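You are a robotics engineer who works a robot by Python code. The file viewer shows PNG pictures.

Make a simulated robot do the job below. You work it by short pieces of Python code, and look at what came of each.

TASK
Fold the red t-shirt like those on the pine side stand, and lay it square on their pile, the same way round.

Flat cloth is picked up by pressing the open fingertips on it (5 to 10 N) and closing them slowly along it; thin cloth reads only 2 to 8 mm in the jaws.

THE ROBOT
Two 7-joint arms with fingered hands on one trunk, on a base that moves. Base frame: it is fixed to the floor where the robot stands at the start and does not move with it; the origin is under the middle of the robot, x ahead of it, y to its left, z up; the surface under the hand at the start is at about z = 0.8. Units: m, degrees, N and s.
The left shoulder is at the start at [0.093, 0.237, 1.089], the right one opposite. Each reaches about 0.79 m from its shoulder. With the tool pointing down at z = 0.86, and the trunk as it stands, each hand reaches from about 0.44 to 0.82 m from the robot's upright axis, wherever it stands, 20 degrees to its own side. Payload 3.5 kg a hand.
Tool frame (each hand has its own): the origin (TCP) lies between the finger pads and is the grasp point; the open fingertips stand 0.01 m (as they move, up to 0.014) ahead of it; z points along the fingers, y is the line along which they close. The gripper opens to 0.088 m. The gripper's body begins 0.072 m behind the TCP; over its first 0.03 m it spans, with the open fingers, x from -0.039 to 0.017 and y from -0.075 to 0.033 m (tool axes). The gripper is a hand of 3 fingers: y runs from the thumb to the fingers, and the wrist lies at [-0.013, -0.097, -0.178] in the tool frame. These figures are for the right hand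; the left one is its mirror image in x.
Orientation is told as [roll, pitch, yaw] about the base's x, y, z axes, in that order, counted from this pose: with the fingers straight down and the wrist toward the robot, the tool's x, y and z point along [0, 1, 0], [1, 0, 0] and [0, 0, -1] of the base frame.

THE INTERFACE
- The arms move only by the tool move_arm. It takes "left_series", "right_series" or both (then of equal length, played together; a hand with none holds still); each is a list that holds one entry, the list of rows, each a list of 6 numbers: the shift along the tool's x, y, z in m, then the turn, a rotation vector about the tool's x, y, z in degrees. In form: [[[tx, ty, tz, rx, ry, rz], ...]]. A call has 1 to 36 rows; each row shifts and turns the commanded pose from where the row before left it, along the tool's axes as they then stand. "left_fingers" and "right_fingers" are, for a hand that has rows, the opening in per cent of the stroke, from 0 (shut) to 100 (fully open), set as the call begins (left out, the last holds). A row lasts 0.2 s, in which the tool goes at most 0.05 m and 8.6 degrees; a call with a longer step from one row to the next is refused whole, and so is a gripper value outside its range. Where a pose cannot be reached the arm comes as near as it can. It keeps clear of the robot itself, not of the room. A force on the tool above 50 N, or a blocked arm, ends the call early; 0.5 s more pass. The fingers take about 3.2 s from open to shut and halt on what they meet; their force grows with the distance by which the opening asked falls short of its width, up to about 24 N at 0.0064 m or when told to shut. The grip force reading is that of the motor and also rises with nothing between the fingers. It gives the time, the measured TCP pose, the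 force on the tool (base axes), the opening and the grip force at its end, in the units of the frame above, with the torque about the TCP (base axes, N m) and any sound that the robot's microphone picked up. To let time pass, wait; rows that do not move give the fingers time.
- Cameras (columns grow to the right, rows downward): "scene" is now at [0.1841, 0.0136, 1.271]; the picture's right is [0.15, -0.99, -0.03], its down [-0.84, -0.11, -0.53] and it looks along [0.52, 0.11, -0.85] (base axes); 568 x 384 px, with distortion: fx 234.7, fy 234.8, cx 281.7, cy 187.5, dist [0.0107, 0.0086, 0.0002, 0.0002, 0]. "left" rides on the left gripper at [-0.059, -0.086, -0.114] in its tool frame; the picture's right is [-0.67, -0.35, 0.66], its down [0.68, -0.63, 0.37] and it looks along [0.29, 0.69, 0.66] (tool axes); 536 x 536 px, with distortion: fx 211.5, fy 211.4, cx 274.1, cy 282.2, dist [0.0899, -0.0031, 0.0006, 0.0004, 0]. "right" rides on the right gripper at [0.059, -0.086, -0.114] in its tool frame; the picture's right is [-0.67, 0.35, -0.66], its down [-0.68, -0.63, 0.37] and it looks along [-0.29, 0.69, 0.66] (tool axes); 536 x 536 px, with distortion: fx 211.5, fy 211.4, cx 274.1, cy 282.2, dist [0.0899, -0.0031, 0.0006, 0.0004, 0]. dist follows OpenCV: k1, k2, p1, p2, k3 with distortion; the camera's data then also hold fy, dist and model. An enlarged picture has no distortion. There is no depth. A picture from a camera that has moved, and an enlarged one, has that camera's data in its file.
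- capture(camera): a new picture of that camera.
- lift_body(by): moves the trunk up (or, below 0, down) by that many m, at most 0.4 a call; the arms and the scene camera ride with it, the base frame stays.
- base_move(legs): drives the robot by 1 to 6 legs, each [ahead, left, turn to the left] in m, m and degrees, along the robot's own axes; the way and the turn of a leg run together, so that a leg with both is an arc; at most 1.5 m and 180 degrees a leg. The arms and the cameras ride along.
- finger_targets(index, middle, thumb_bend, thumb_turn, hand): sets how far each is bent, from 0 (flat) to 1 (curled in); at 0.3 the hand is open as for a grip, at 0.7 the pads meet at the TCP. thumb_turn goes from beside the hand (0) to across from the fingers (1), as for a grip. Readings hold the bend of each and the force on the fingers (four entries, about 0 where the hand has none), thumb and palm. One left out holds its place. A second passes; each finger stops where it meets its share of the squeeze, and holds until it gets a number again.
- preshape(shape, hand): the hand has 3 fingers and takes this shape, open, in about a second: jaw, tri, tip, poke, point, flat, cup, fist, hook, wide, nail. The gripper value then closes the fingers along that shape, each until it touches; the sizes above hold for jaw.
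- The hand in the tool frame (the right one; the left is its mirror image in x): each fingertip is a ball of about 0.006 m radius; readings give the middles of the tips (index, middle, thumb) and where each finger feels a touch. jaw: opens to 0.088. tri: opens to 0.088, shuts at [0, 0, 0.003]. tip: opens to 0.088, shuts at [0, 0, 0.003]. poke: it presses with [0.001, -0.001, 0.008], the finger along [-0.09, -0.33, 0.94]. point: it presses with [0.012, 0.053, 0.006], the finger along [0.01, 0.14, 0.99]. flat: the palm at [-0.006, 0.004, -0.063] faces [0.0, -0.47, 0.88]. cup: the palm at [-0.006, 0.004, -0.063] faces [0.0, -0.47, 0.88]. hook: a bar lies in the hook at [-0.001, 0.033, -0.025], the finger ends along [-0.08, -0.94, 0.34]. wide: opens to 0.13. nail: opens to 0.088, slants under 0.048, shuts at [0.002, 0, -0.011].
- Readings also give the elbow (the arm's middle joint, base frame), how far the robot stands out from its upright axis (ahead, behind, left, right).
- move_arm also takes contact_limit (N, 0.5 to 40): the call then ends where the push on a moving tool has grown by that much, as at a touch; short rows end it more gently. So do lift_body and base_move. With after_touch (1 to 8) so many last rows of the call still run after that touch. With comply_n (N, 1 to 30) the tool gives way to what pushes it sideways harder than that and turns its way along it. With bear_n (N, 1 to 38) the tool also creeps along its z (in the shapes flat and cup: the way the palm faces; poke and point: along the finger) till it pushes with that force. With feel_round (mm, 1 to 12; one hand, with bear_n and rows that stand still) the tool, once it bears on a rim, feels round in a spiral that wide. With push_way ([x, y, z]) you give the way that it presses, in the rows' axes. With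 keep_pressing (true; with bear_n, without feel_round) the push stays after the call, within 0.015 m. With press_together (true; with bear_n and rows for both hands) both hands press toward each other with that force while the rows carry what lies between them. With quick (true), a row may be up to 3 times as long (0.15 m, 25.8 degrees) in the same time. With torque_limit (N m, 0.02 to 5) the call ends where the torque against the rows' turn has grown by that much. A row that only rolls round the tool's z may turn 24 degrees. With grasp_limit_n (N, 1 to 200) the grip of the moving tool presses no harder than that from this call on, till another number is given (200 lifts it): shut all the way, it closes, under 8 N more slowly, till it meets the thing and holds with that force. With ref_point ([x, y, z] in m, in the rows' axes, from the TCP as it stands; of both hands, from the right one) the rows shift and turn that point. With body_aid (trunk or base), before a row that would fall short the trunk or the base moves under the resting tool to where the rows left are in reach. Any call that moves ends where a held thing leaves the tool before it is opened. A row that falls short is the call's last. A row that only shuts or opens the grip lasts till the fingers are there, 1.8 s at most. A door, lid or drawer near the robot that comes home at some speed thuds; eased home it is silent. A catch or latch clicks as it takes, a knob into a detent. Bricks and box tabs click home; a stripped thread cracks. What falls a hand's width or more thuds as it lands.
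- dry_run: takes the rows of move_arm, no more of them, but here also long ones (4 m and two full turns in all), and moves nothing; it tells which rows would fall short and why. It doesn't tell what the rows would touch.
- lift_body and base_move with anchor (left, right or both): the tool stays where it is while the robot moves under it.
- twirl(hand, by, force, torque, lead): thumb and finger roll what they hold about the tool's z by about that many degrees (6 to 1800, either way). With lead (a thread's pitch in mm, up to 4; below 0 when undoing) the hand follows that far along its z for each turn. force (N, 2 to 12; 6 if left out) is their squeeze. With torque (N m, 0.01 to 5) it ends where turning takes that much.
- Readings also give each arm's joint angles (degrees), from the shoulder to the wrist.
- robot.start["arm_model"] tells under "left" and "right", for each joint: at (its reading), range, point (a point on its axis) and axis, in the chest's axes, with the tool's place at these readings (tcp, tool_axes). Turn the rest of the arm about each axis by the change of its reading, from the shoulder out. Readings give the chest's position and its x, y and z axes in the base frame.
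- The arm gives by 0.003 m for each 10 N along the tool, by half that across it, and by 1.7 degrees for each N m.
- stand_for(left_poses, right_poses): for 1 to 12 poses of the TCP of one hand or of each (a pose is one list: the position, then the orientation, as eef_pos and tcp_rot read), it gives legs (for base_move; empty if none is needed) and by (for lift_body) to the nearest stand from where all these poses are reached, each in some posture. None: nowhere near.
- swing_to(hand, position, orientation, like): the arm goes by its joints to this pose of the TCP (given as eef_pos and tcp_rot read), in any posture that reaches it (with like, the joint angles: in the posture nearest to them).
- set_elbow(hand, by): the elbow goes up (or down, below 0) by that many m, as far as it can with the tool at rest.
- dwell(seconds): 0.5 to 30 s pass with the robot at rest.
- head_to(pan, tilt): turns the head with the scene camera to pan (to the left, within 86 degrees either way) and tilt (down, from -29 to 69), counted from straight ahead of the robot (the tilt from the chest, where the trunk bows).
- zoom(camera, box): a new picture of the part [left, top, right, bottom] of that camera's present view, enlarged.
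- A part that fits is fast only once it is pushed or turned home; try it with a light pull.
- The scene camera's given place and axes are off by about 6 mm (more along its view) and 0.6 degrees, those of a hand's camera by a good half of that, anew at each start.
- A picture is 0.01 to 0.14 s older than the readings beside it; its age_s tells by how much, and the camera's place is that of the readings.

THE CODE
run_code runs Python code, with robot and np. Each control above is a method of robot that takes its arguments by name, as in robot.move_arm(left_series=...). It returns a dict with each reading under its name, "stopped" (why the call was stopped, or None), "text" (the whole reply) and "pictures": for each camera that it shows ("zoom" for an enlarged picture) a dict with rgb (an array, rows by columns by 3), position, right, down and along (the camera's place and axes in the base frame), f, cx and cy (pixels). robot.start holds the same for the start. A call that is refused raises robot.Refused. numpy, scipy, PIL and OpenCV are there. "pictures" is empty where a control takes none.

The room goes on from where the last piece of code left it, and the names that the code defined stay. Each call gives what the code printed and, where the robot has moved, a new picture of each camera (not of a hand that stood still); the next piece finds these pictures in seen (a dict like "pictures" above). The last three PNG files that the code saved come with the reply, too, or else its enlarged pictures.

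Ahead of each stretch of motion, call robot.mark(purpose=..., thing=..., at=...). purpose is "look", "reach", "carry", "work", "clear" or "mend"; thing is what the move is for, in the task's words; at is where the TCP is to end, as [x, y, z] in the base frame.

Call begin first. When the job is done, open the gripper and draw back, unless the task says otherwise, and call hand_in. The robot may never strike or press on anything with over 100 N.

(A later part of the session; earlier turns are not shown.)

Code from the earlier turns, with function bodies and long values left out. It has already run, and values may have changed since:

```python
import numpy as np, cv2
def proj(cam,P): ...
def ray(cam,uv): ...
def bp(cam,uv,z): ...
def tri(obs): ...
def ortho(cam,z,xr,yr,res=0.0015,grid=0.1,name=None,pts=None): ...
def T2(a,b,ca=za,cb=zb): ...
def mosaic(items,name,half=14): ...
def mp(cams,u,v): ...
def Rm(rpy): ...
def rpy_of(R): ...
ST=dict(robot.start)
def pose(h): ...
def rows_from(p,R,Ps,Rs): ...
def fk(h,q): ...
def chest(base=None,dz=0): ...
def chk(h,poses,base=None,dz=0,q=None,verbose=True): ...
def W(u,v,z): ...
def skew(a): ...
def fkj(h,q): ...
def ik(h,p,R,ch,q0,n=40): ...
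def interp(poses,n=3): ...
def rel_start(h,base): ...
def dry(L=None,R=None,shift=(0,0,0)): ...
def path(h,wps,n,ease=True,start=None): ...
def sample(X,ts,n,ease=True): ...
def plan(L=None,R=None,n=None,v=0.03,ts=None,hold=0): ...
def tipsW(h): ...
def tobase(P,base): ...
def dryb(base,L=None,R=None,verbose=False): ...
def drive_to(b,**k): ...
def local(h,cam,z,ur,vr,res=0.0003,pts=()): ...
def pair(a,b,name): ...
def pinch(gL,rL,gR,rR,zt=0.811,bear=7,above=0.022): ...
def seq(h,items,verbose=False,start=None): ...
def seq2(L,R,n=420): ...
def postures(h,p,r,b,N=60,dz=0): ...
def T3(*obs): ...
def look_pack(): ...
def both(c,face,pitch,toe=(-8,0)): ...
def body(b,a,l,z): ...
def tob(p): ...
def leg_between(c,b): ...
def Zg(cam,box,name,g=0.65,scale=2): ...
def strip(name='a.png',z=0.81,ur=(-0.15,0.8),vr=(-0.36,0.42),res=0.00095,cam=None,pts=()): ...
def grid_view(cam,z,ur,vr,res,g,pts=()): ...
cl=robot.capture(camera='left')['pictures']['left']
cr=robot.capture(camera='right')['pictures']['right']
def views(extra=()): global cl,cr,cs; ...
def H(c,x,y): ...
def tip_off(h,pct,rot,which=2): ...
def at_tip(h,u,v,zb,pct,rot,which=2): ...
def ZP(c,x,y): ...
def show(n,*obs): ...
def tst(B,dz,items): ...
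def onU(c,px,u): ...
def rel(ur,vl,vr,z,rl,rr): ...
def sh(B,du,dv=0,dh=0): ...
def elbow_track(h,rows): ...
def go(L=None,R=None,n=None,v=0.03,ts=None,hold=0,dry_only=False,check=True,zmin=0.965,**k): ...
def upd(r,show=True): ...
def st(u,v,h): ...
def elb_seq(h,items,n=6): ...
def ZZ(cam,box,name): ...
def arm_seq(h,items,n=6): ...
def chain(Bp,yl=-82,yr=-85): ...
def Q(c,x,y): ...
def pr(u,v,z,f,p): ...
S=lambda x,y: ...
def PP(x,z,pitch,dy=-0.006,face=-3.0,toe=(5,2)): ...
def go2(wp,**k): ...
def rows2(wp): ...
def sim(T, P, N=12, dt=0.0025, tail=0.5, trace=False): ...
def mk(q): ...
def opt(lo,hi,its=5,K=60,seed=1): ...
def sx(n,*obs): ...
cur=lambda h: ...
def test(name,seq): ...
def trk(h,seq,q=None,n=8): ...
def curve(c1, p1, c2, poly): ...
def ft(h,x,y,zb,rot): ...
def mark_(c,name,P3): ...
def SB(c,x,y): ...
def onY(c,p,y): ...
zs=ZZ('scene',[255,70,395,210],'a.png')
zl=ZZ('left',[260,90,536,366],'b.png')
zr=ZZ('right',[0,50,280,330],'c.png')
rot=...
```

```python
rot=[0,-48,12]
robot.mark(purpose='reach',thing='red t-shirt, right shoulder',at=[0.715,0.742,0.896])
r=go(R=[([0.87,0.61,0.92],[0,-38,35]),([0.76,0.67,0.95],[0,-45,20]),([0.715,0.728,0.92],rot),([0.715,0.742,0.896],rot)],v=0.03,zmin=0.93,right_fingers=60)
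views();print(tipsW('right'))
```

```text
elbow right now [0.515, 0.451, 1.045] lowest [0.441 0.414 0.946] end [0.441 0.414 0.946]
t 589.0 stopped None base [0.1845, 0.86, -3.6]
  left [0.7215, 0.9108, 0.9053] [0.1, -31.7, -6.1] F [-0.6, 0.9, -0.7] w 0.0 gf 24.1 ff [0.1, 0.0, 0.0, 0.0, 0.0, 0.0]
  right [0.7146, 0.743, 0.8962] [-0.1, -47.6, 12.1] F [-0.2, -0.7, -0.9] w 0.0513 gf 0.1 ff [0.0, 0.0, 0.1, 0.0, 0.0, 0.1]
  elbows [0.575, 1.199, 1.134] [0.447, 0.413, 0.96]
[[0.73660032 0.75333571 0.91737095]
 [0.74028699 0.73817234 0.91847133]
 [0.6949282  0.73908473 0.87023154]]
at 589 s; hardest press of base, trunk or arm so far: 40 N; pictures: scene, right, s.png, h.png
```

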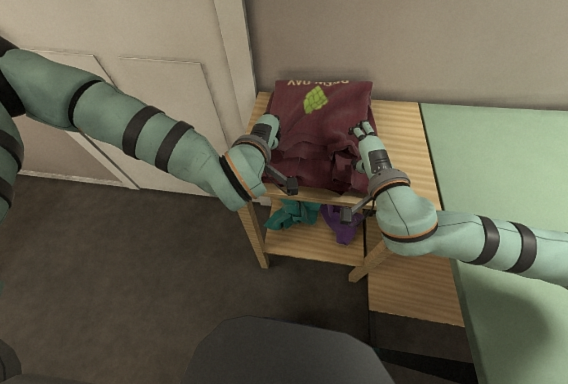

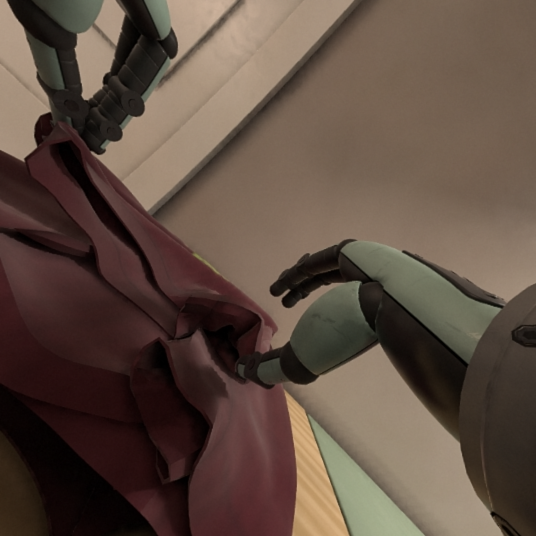

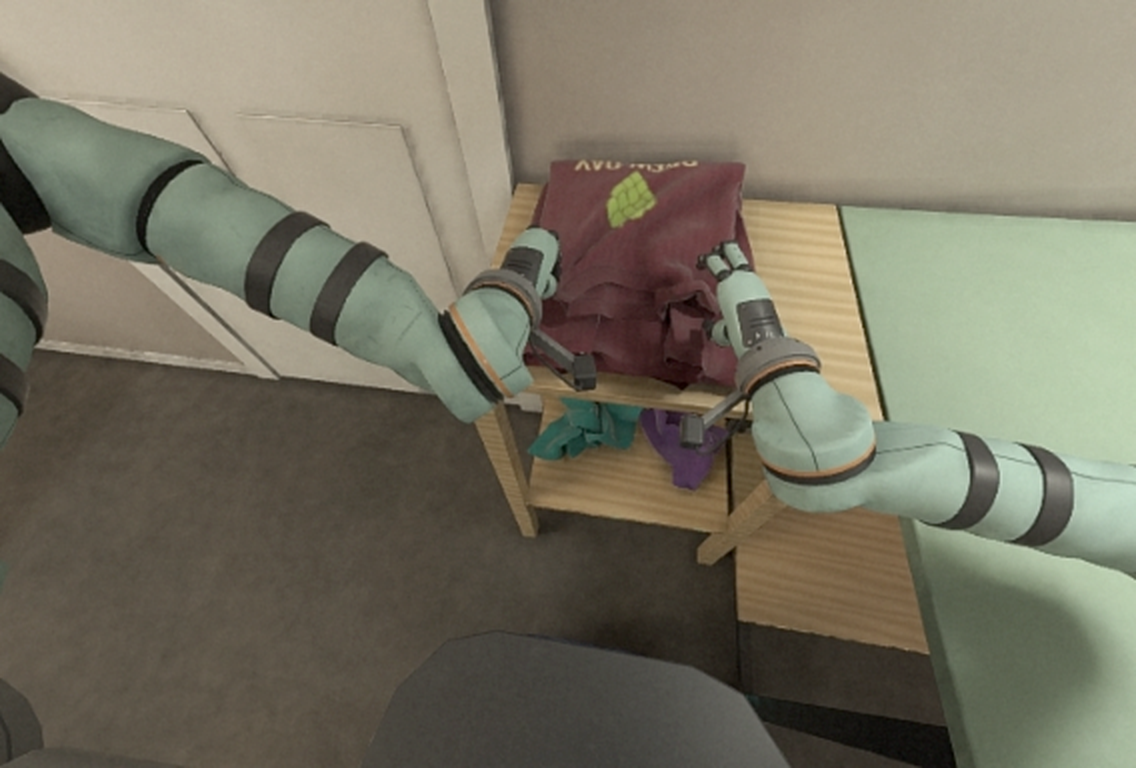

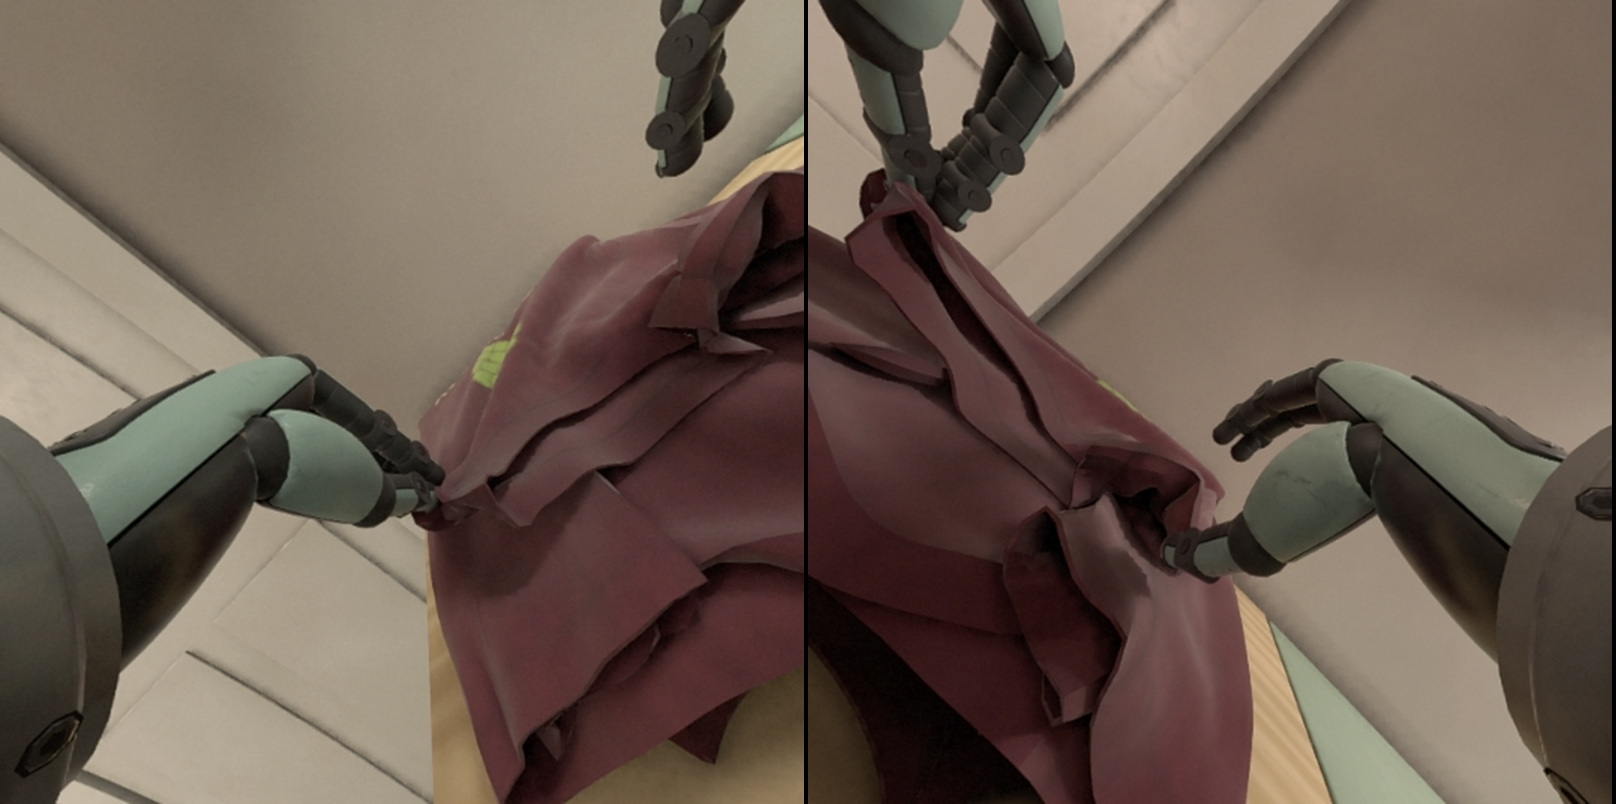

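```python
zr=ZZ('right',[150,260,310,420],'a.png')
zl=ZZ('left',[400,90,536,260],'b.png')
for P in ([0.695,0.739,0.870],[0.72,0.745,0.866],[0.745,0.750,0.866],[0.745,0.745,0.862]):
    print(P,np.round((proj(zr,P)+.5)*zr['s']),np.round((proj(zl,P)+.5)*zl['s']))
```

```text
[0.695, 0.739, 0.87] [514. 605.] [1214.  230.]
[0.72, 0.745, 0.866] [466. 519.] [838. 392.]
[0.745, 0.75, 0.866] [456. 441.] [579. 469.]
[0.745, 0.745, 0.862] [461. 484.] [631. 461.]
at 589 s; hardest press of base, trunk or arm so far: 40 N; pictures: a.png, b.png
```

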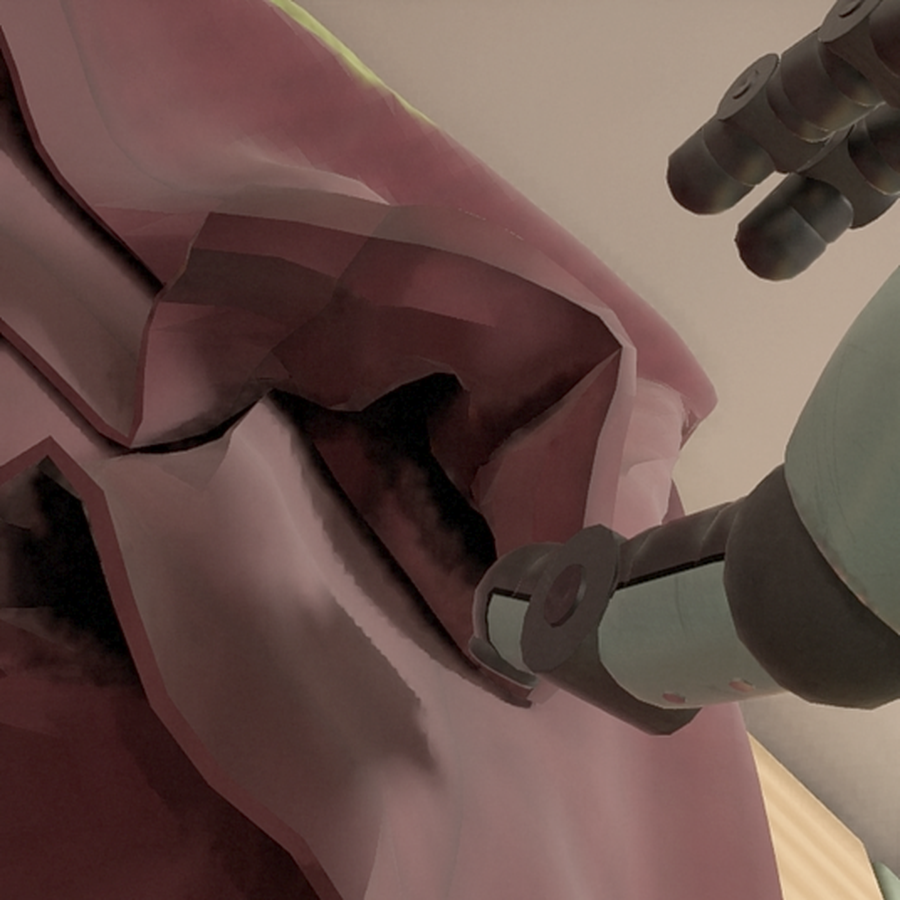

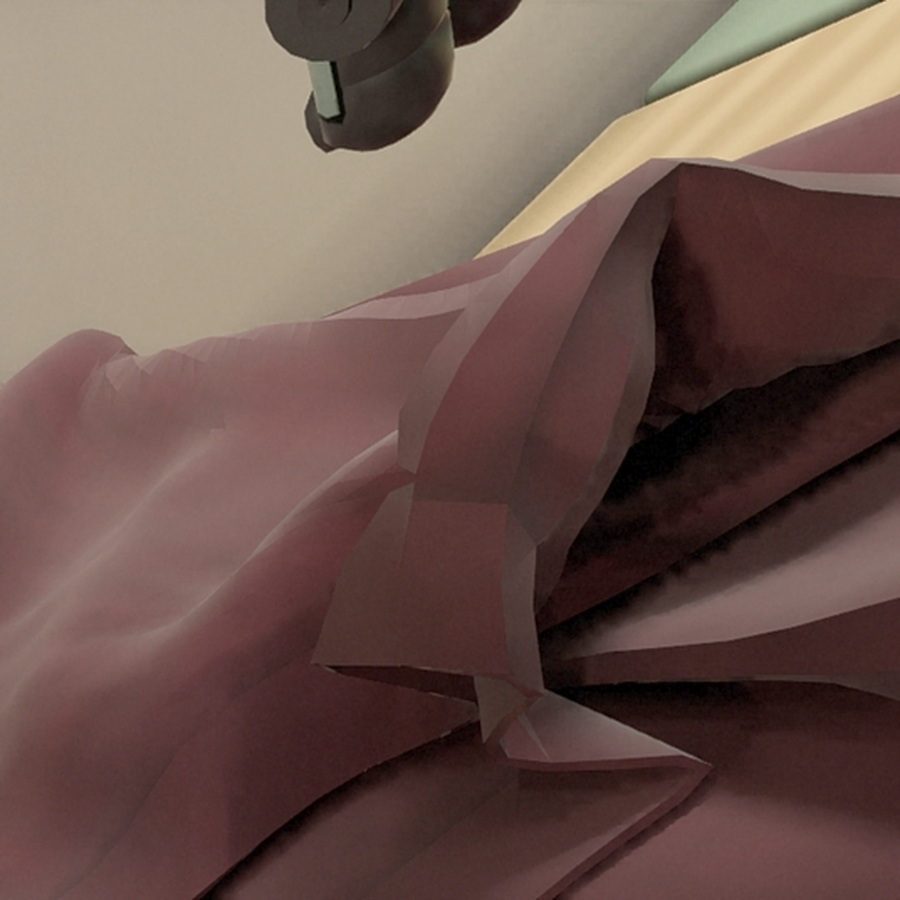

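```python
rot=[0,-48,12]
robot.mark(purpose='reach',thing='red t-shirt, right shoulder',at=[0.763,0.750,0.892])
r=go(R=[([0.74,0.747,0.893],rot),([0.763,0.750,0.892],rot)],v=0.012,zmin=0.93)
views();print(tipsW('right'))
zr=ZZ('right',[150,240,350,440],'a.png')
```

```text
elbow right now [0.447, 0.413, 0.96] lowest [0.451 0.416 0.96 ] end [0.469 0.43  0.966]
t 590.7 stopped None base [0.1845, 0.86, -3.6]
  left [0.7214, 0.9109, 0.9054] [0.1, -31.8, -6.1] F [-0.6, 1.2, -0.5] w 0.0 gf 24.5 ff [0.0, 0.0, 0.0, 0.1, 0.0, 0.0]
  right [0.7631, 0.7499, 0.8926] [-0.1, -48.1, 12.1] F [-0.3, 0.6, -0.8] w 0.0513 gf 0.1 ff [0.0, 0.1, 0.0, 0.0, 0.0, 0.0]
  elbows [0.575, 1.199, 1.133] [0.468, 0.429, 0.966]
[[0.78491879 0.76019679 0.91397677]
 [0.78859606 0.74503141 0.91508083]
 [0.74365052 0.74603239 0.86645752]]
at 591 s; hardest press of base, trunk or arm so far: 40 N; pictures: scene, right, s.png, h.png, a.png
```

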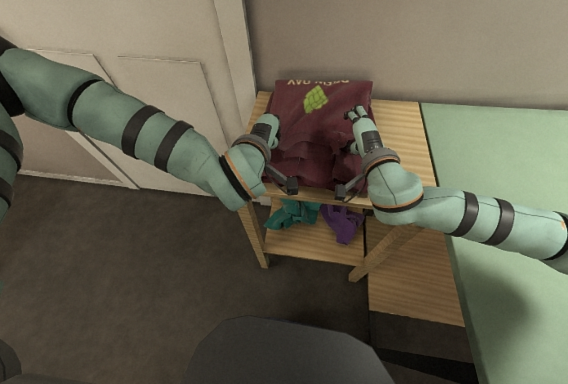

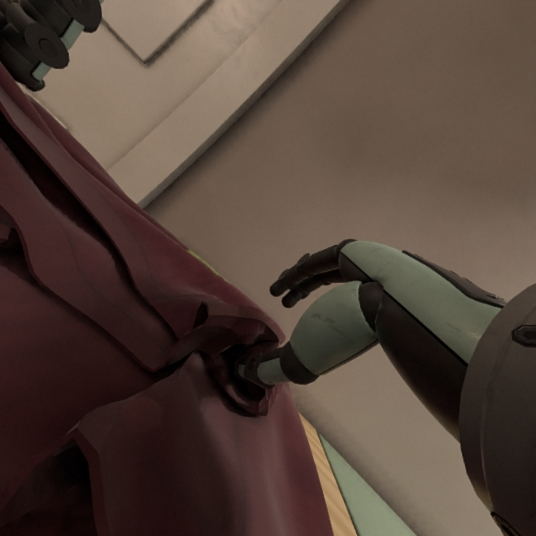

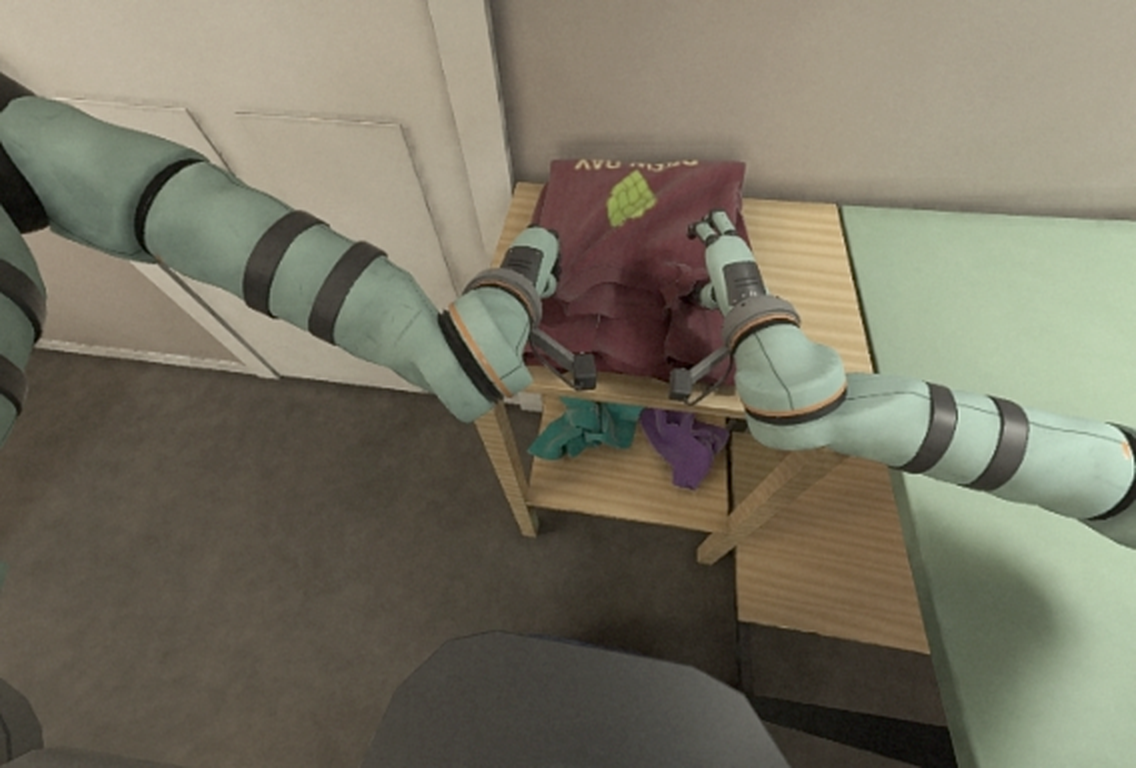

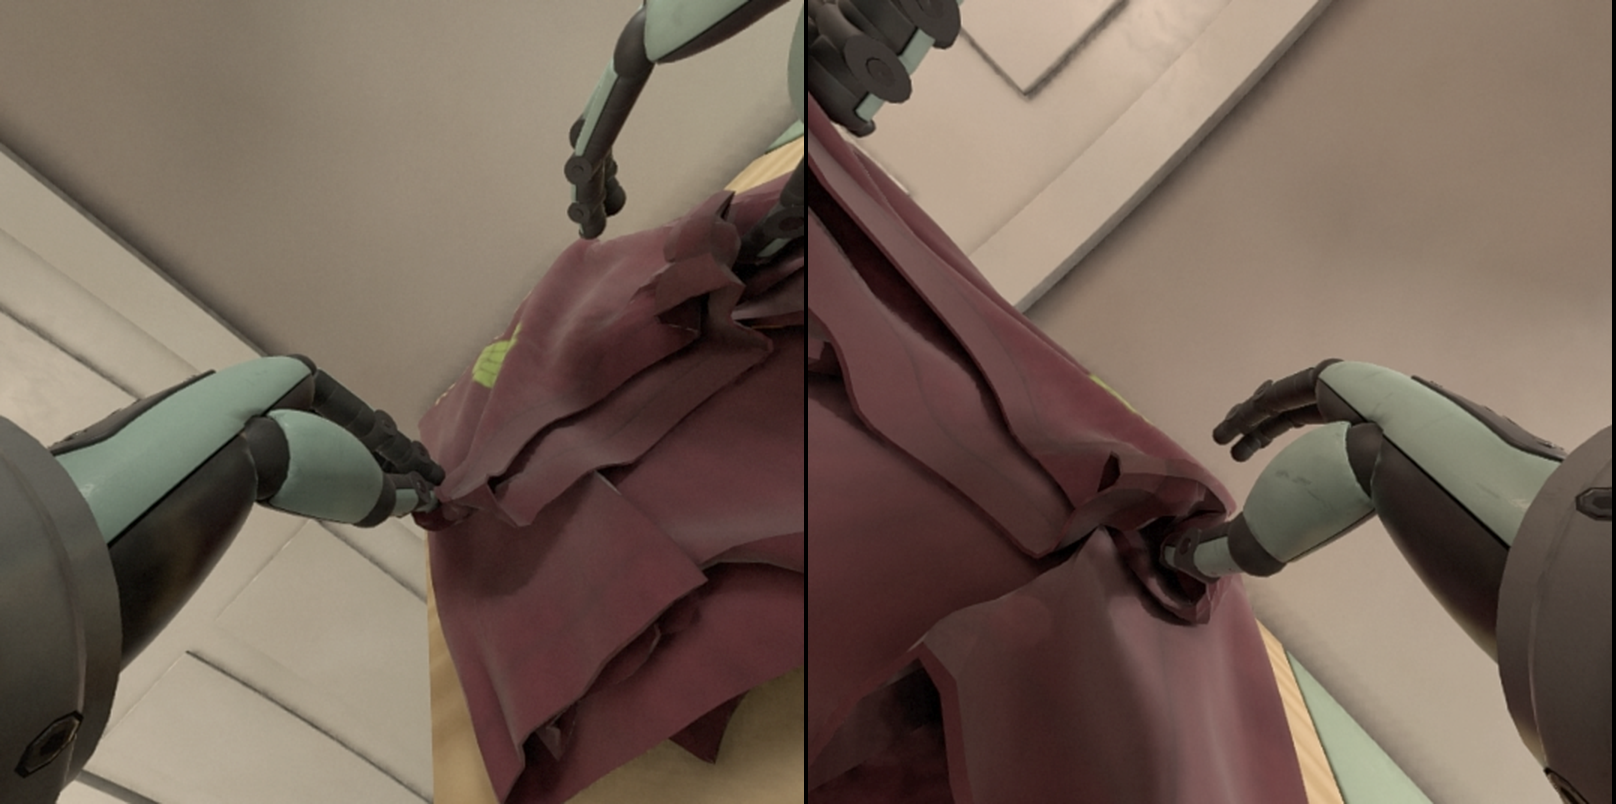

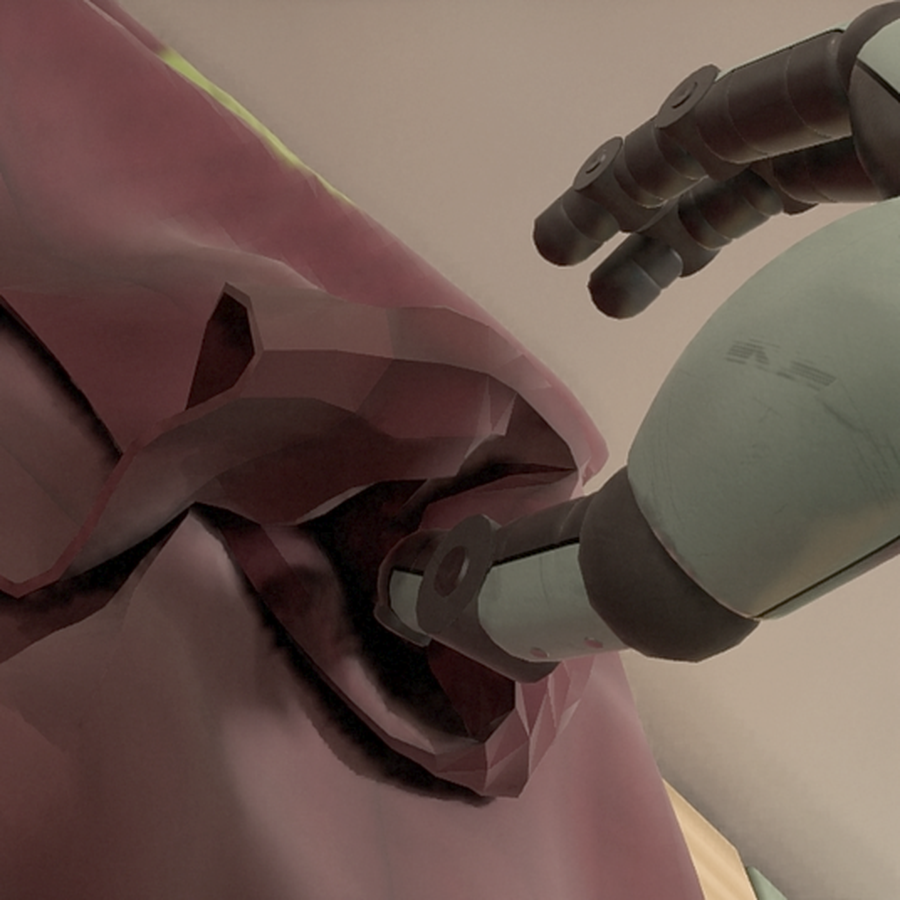

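```python
rot=[0,-48,12]
robot.mark(purpose='reach',thing='red t-shirt, right shoulder',at=[0.774,0.752,0.879])
r=go(R=[([0.774,0.752,0.879],rot)],n=9,hold=4,zmin=0.93,right_fingers=0)
views();print(tipsW('right'))
zr=ZZ('right',[150,240,350,440],'a.png')
```

```text
elbow right now [0.468, 0.429, 0.966] lowest [0.472 0.436 0.961] end [0.472 0.436 0.961]
t 593.7 stopped None base [0.1845, 0.86, -3.6]
  left [0.7216, 0.9109, 0.9052] [0.1, -31.8, -6.1] F [-0.7, 1.0, -0.5] w 0.0 gf 24.1 ff [0.0, 0.1, 0.0, 0.0, 0.1, 0.0]
  right [0.7737, 0.7518, 0.8788] [-0.1, -48.1, 12.1] F [-1.0, 0.6, -0.9] w 0.0 gf 23.5 ff [0.0, 0.1, 0.0, 0.0, 0.0, 0.0]
  elbows [0.575, 1.199, 1.133] [0.47, 0.435, 0.96]
[[0.77593343 0.75830661 0.87749775]
 [0.77901589 0.74362609 0.87701716]
 [0.77089865 0.7508862  0.87014394]]
at 594 s; hardest press of base, trunk or arm so far: 40 N; pictures: scene, right, s.png, h.png, a.png
```

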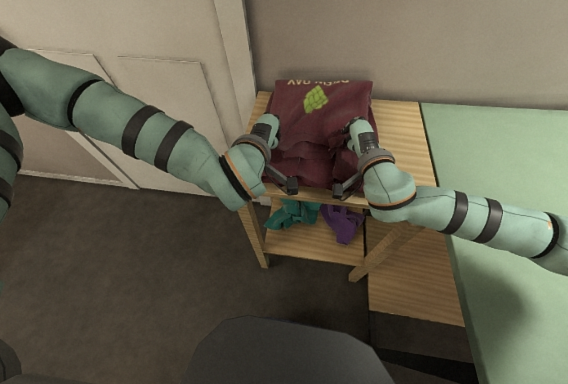

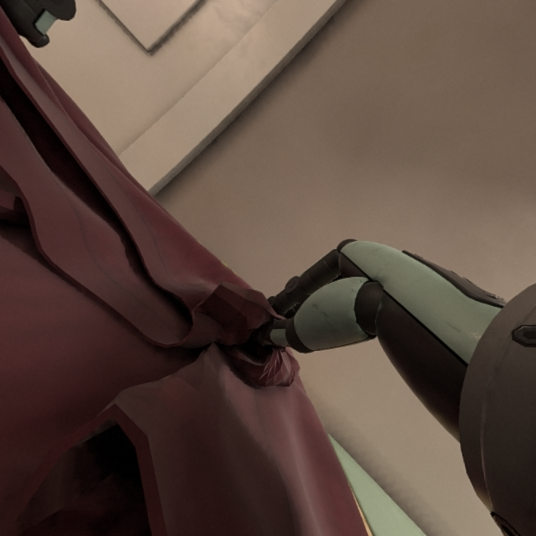

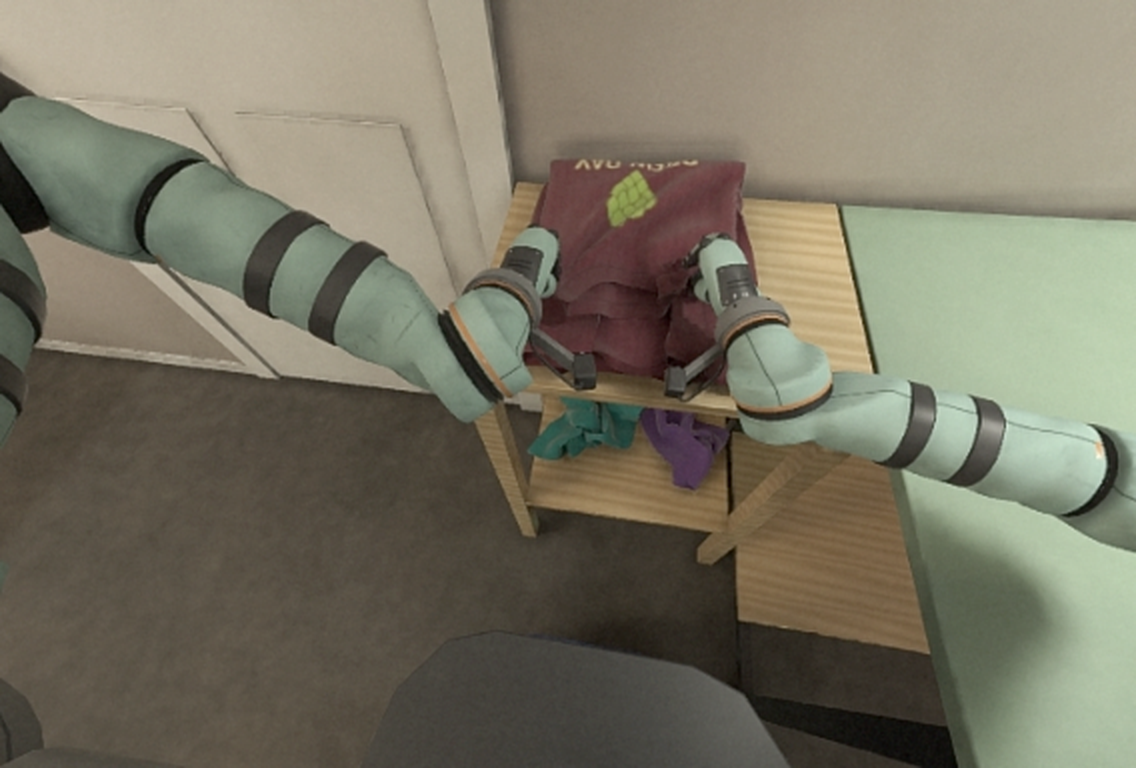

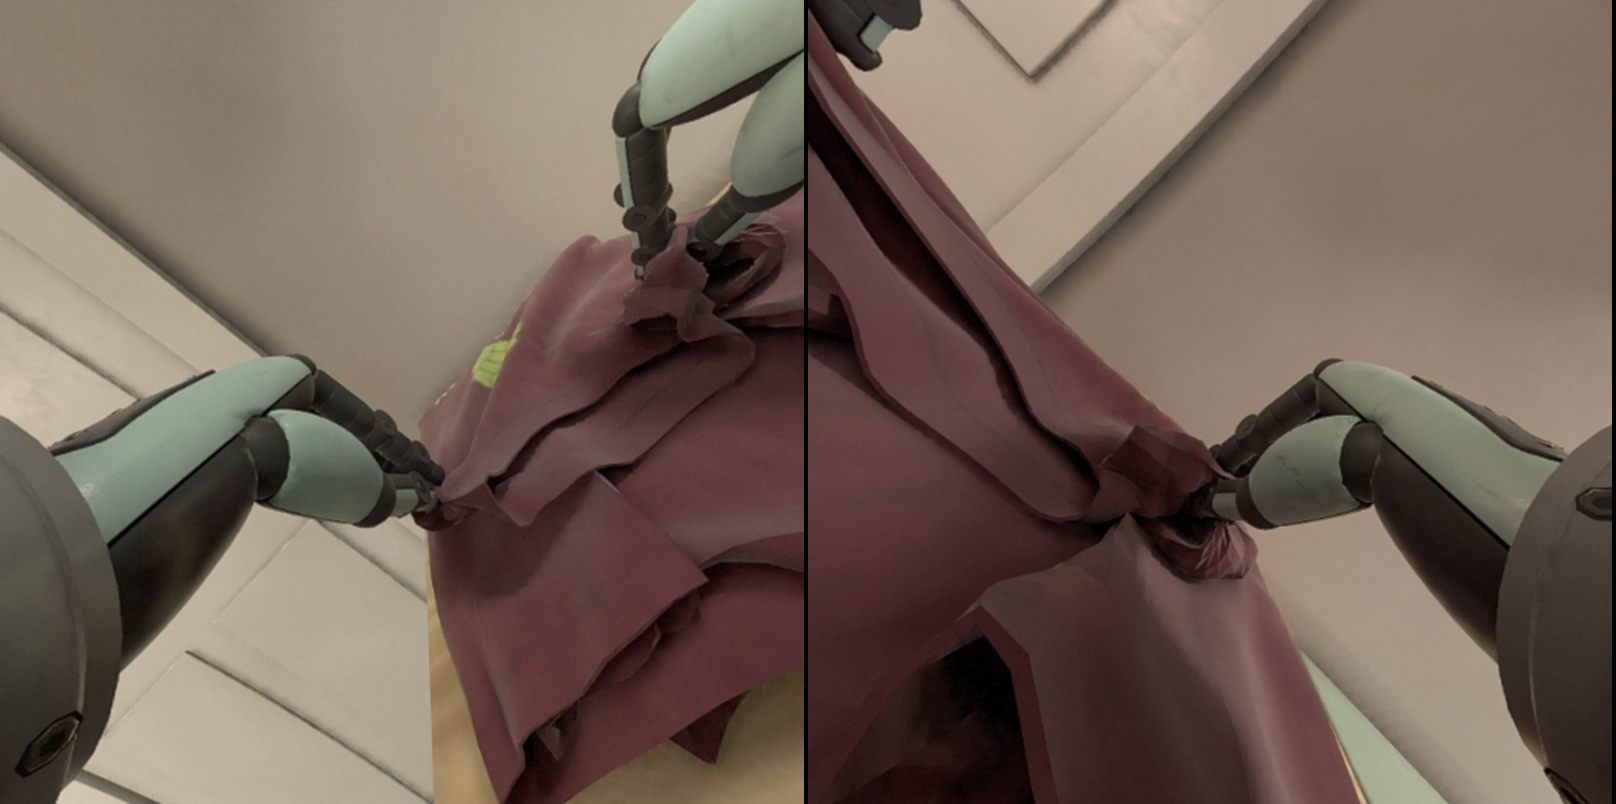

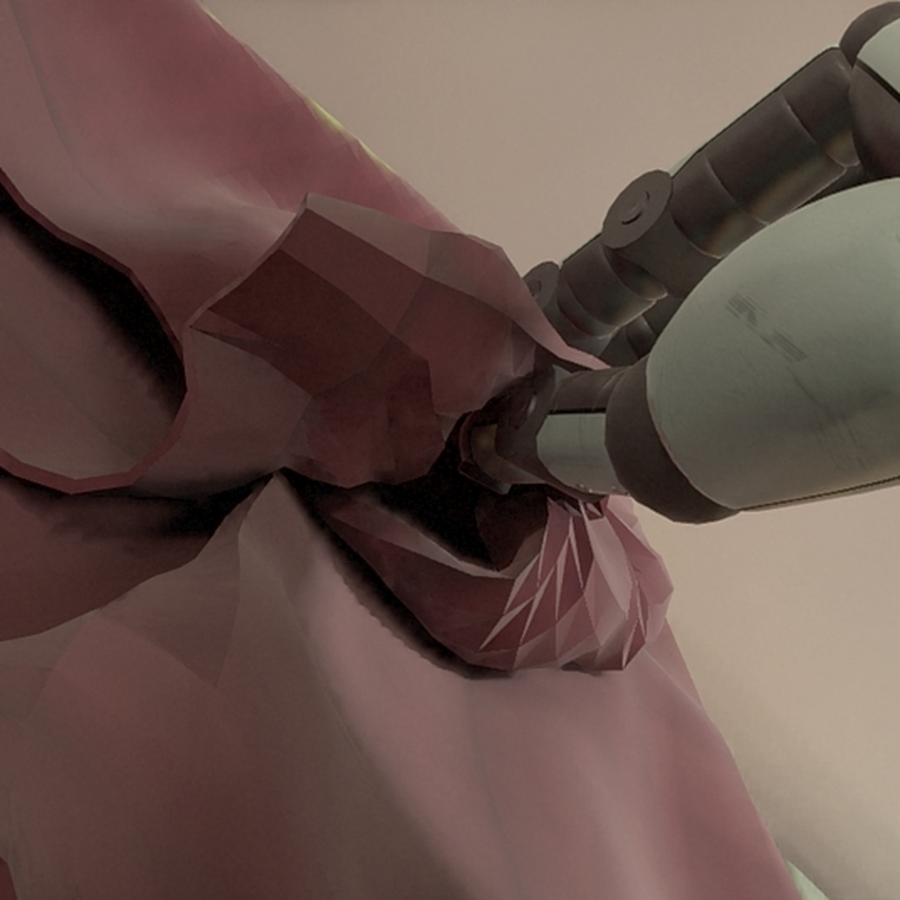

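```python
robot.mark(purpose='work',thing='red t-shirt, right shoulder',at=[0.715,0.728,0.905])
r=go(R=[([0.755,0.742,0.897],[0,-47,12]),([0.715,0.728,0.905],[0,-45,12])],v=0.01,zmin=0.93)
views();print(tipsW('right'))
zs=ZZ('scene',[255,70,395,210],'a.png')
```

```text
elbow right now [0.47, 0.435, 0.96] lowest [0.47  0.433 0.961] end [0.445 0.4   0.976]
t 596.3 stopped None base [0.1846, 0.86, -3.6]
  left [0.7215, 0.9108, 0.9053] [0.1, -31.8, -6.1] F [-0.7, 1.1, -0.6] w 0.0 gf 23.6 ff [0.0, 0.1, 0.0, 0.0, 0.1, 0.0]
  right [0.715, 0.7281, 0.9054] [0.0, -45.0, 12.1] F [0.7, 0.4, -0.5] w 0.0 gf 24.0 ff [0.0, 0.1, 0.0, 0.0, 0.0, 0.0]
  elbows [0.575, 1.199, 1.134] [0.443, 0.4, 0.977]
[[0.71643874 0.73454477 0.90391508]
 [0.72011737 0.71907213 0.90299584]
 [0.71261798 0.72605526 0.89627832]]
at 597 s; hardest press of base, trunk or arm so far: 40 N; pictures: scene, right, s.png, h.png, a.png
```

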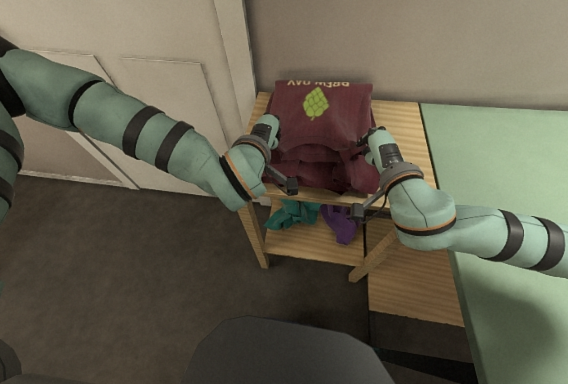

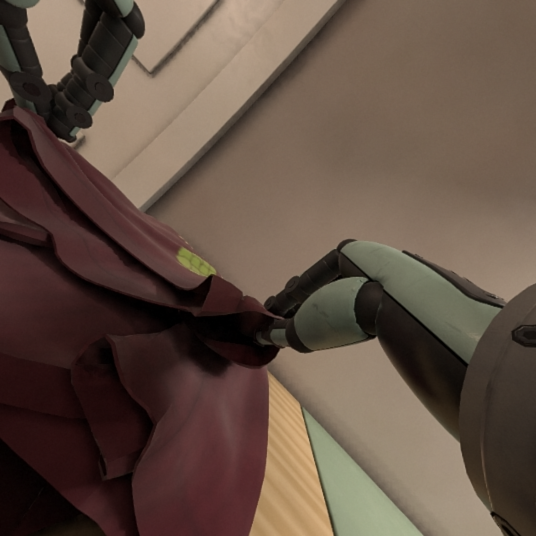

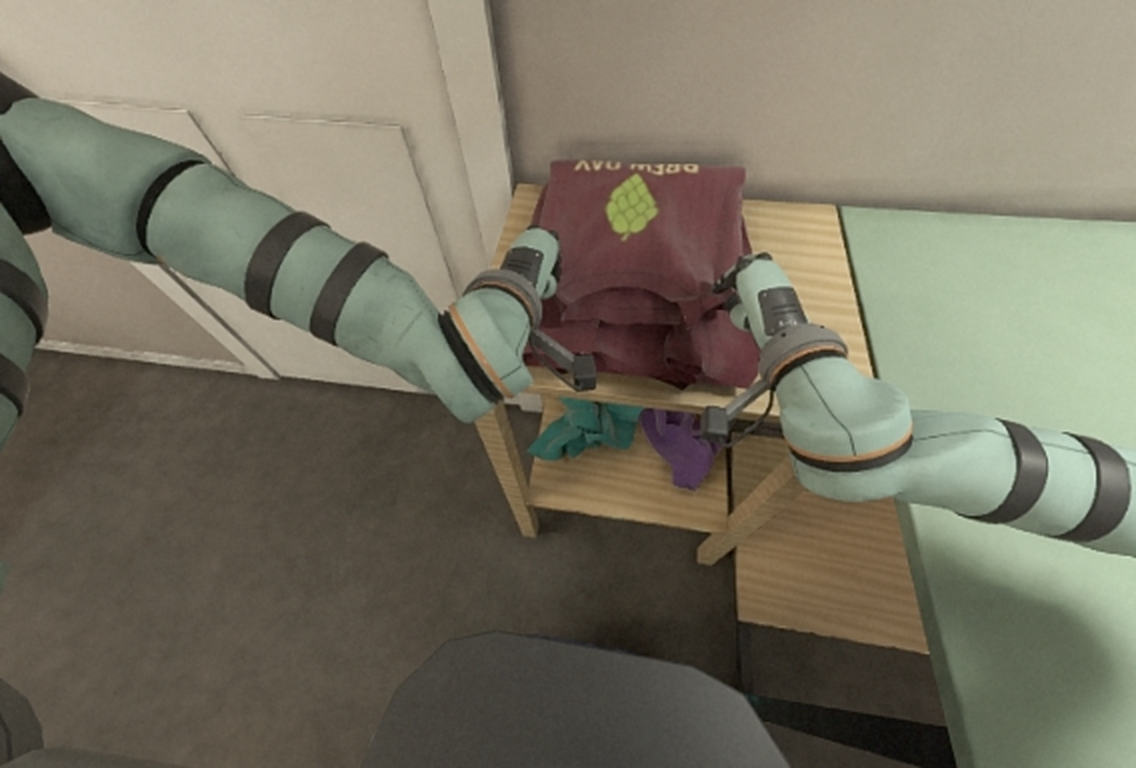

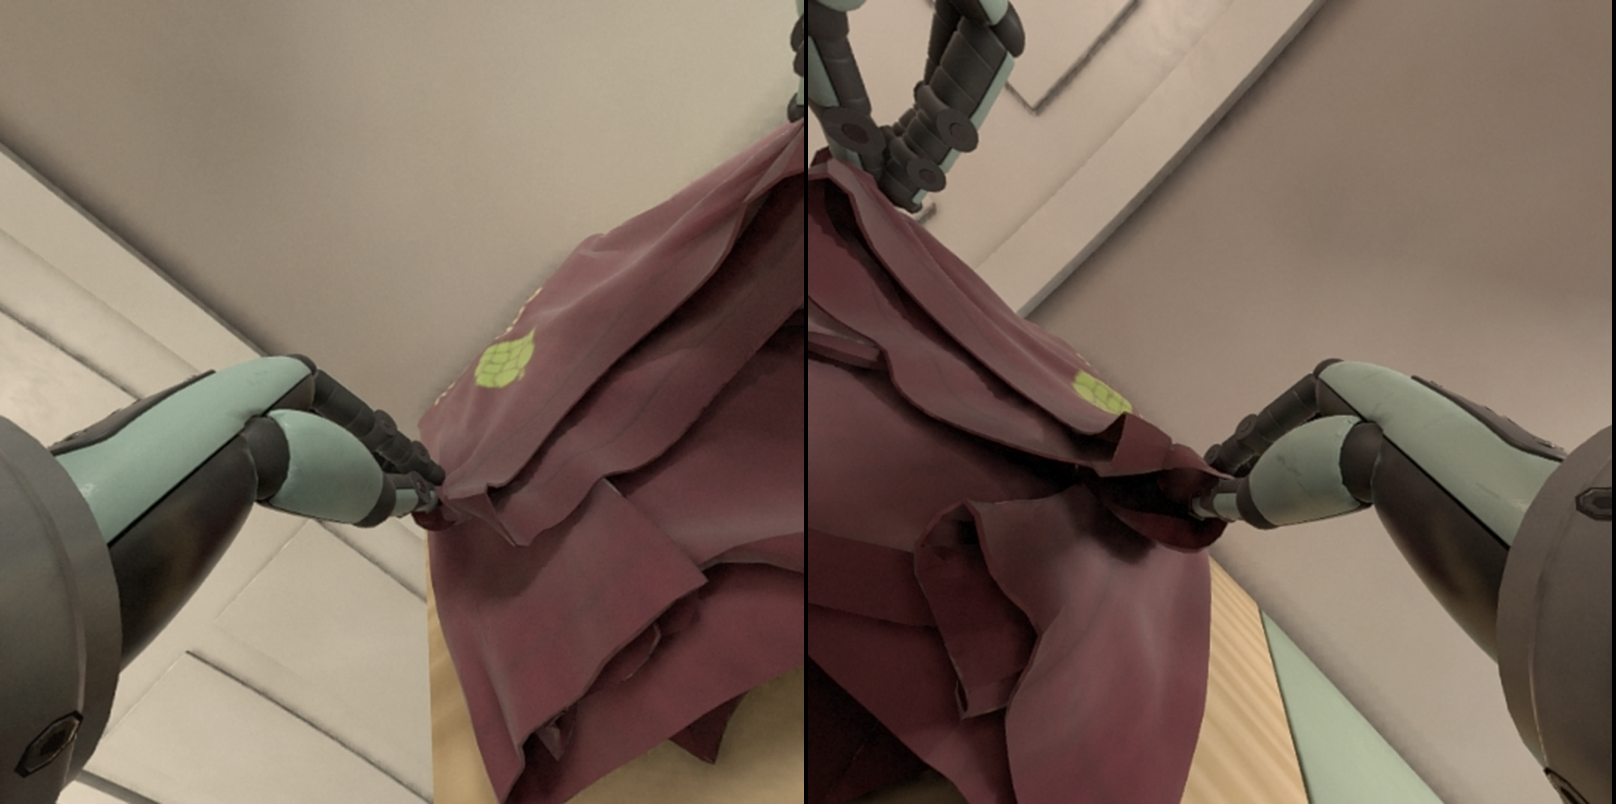

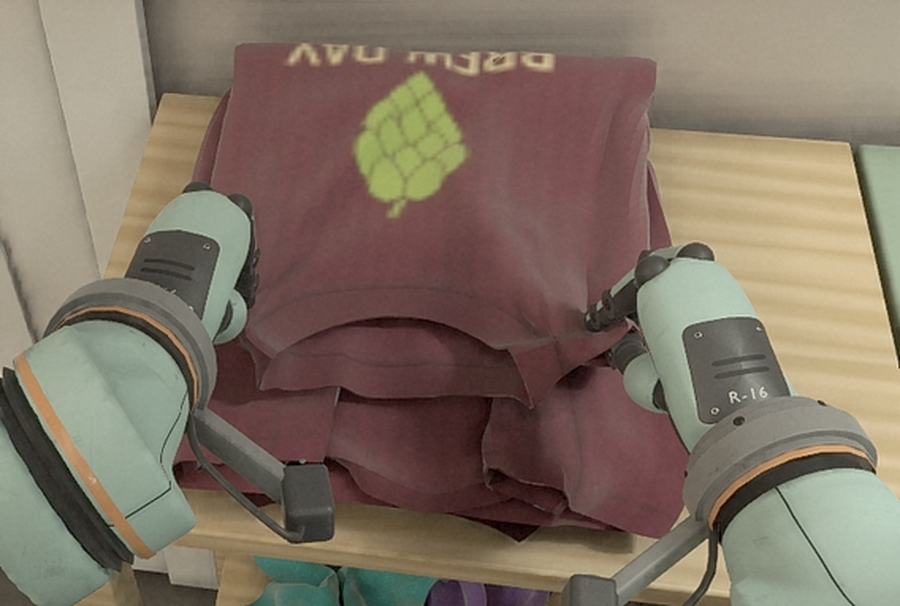

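```python
zs0=zs
sx('right neck',SB(zs,531,404),H(cr,1112,474));sx('left neck',SB(zs,261,388),H(cl,520,545))
robot.mark(purpose='work',thing='red t-shirt, top half',at=[0.688,0.82,0.905])
r=go(L=[([0.688,0.916,0.905],[0,-30,-6])],R=[([0.685,0.730,0.905],[0,-42,12])],v=0.006,zmin=0.93)
views()
zs=ZZ('scene',[255,70,395,210],'a.png')
```

```text
right neck [0.682 0.762 0.889] [[0.7, -0.2], [-1.0, -0.4]]
left neck [0.701 0.895 0.864] [[-3.4, 2.2], [1.0, -5.3]]
  elbow left now [0.575, 1.199, 1.134] lowest [0.574 1.202 1.13 ] end [0.574 1.202 1.13 ]
  elbow right now [0.443, 0.4, 0.977] lowest [0.439 0.397 0.973] end [0.439 0.397 0.973]
t 599.3 stopped None base [0.1845, 0.86, -3.6]
  left [0.6882, 0.9159, 0.9047] [-0.2, -30.1, -6.1] F [-0.4, 0.5, -1.0] w 0.0 gf 23.5 ff [0.0, 0.1, 0.1, 0.0, 0.0, 0.0]
  right [0.6852, 0.7299, 0.9047] [0.2, -42.1, 11.7] F [0.9, -0.2, 0.0] w 0.0 gf 24.0 ff [0.0, 0.0, 0.0, 0.1, 0.0, 0.0]
  elbows [0.574, 1.204, 1.128] [0.439, 0.397, 0.973]
at 600 s; hardest press of base, trunk or arm so far: 40 N; pictures: scene, right, left, s.png, h.png, a.png
```

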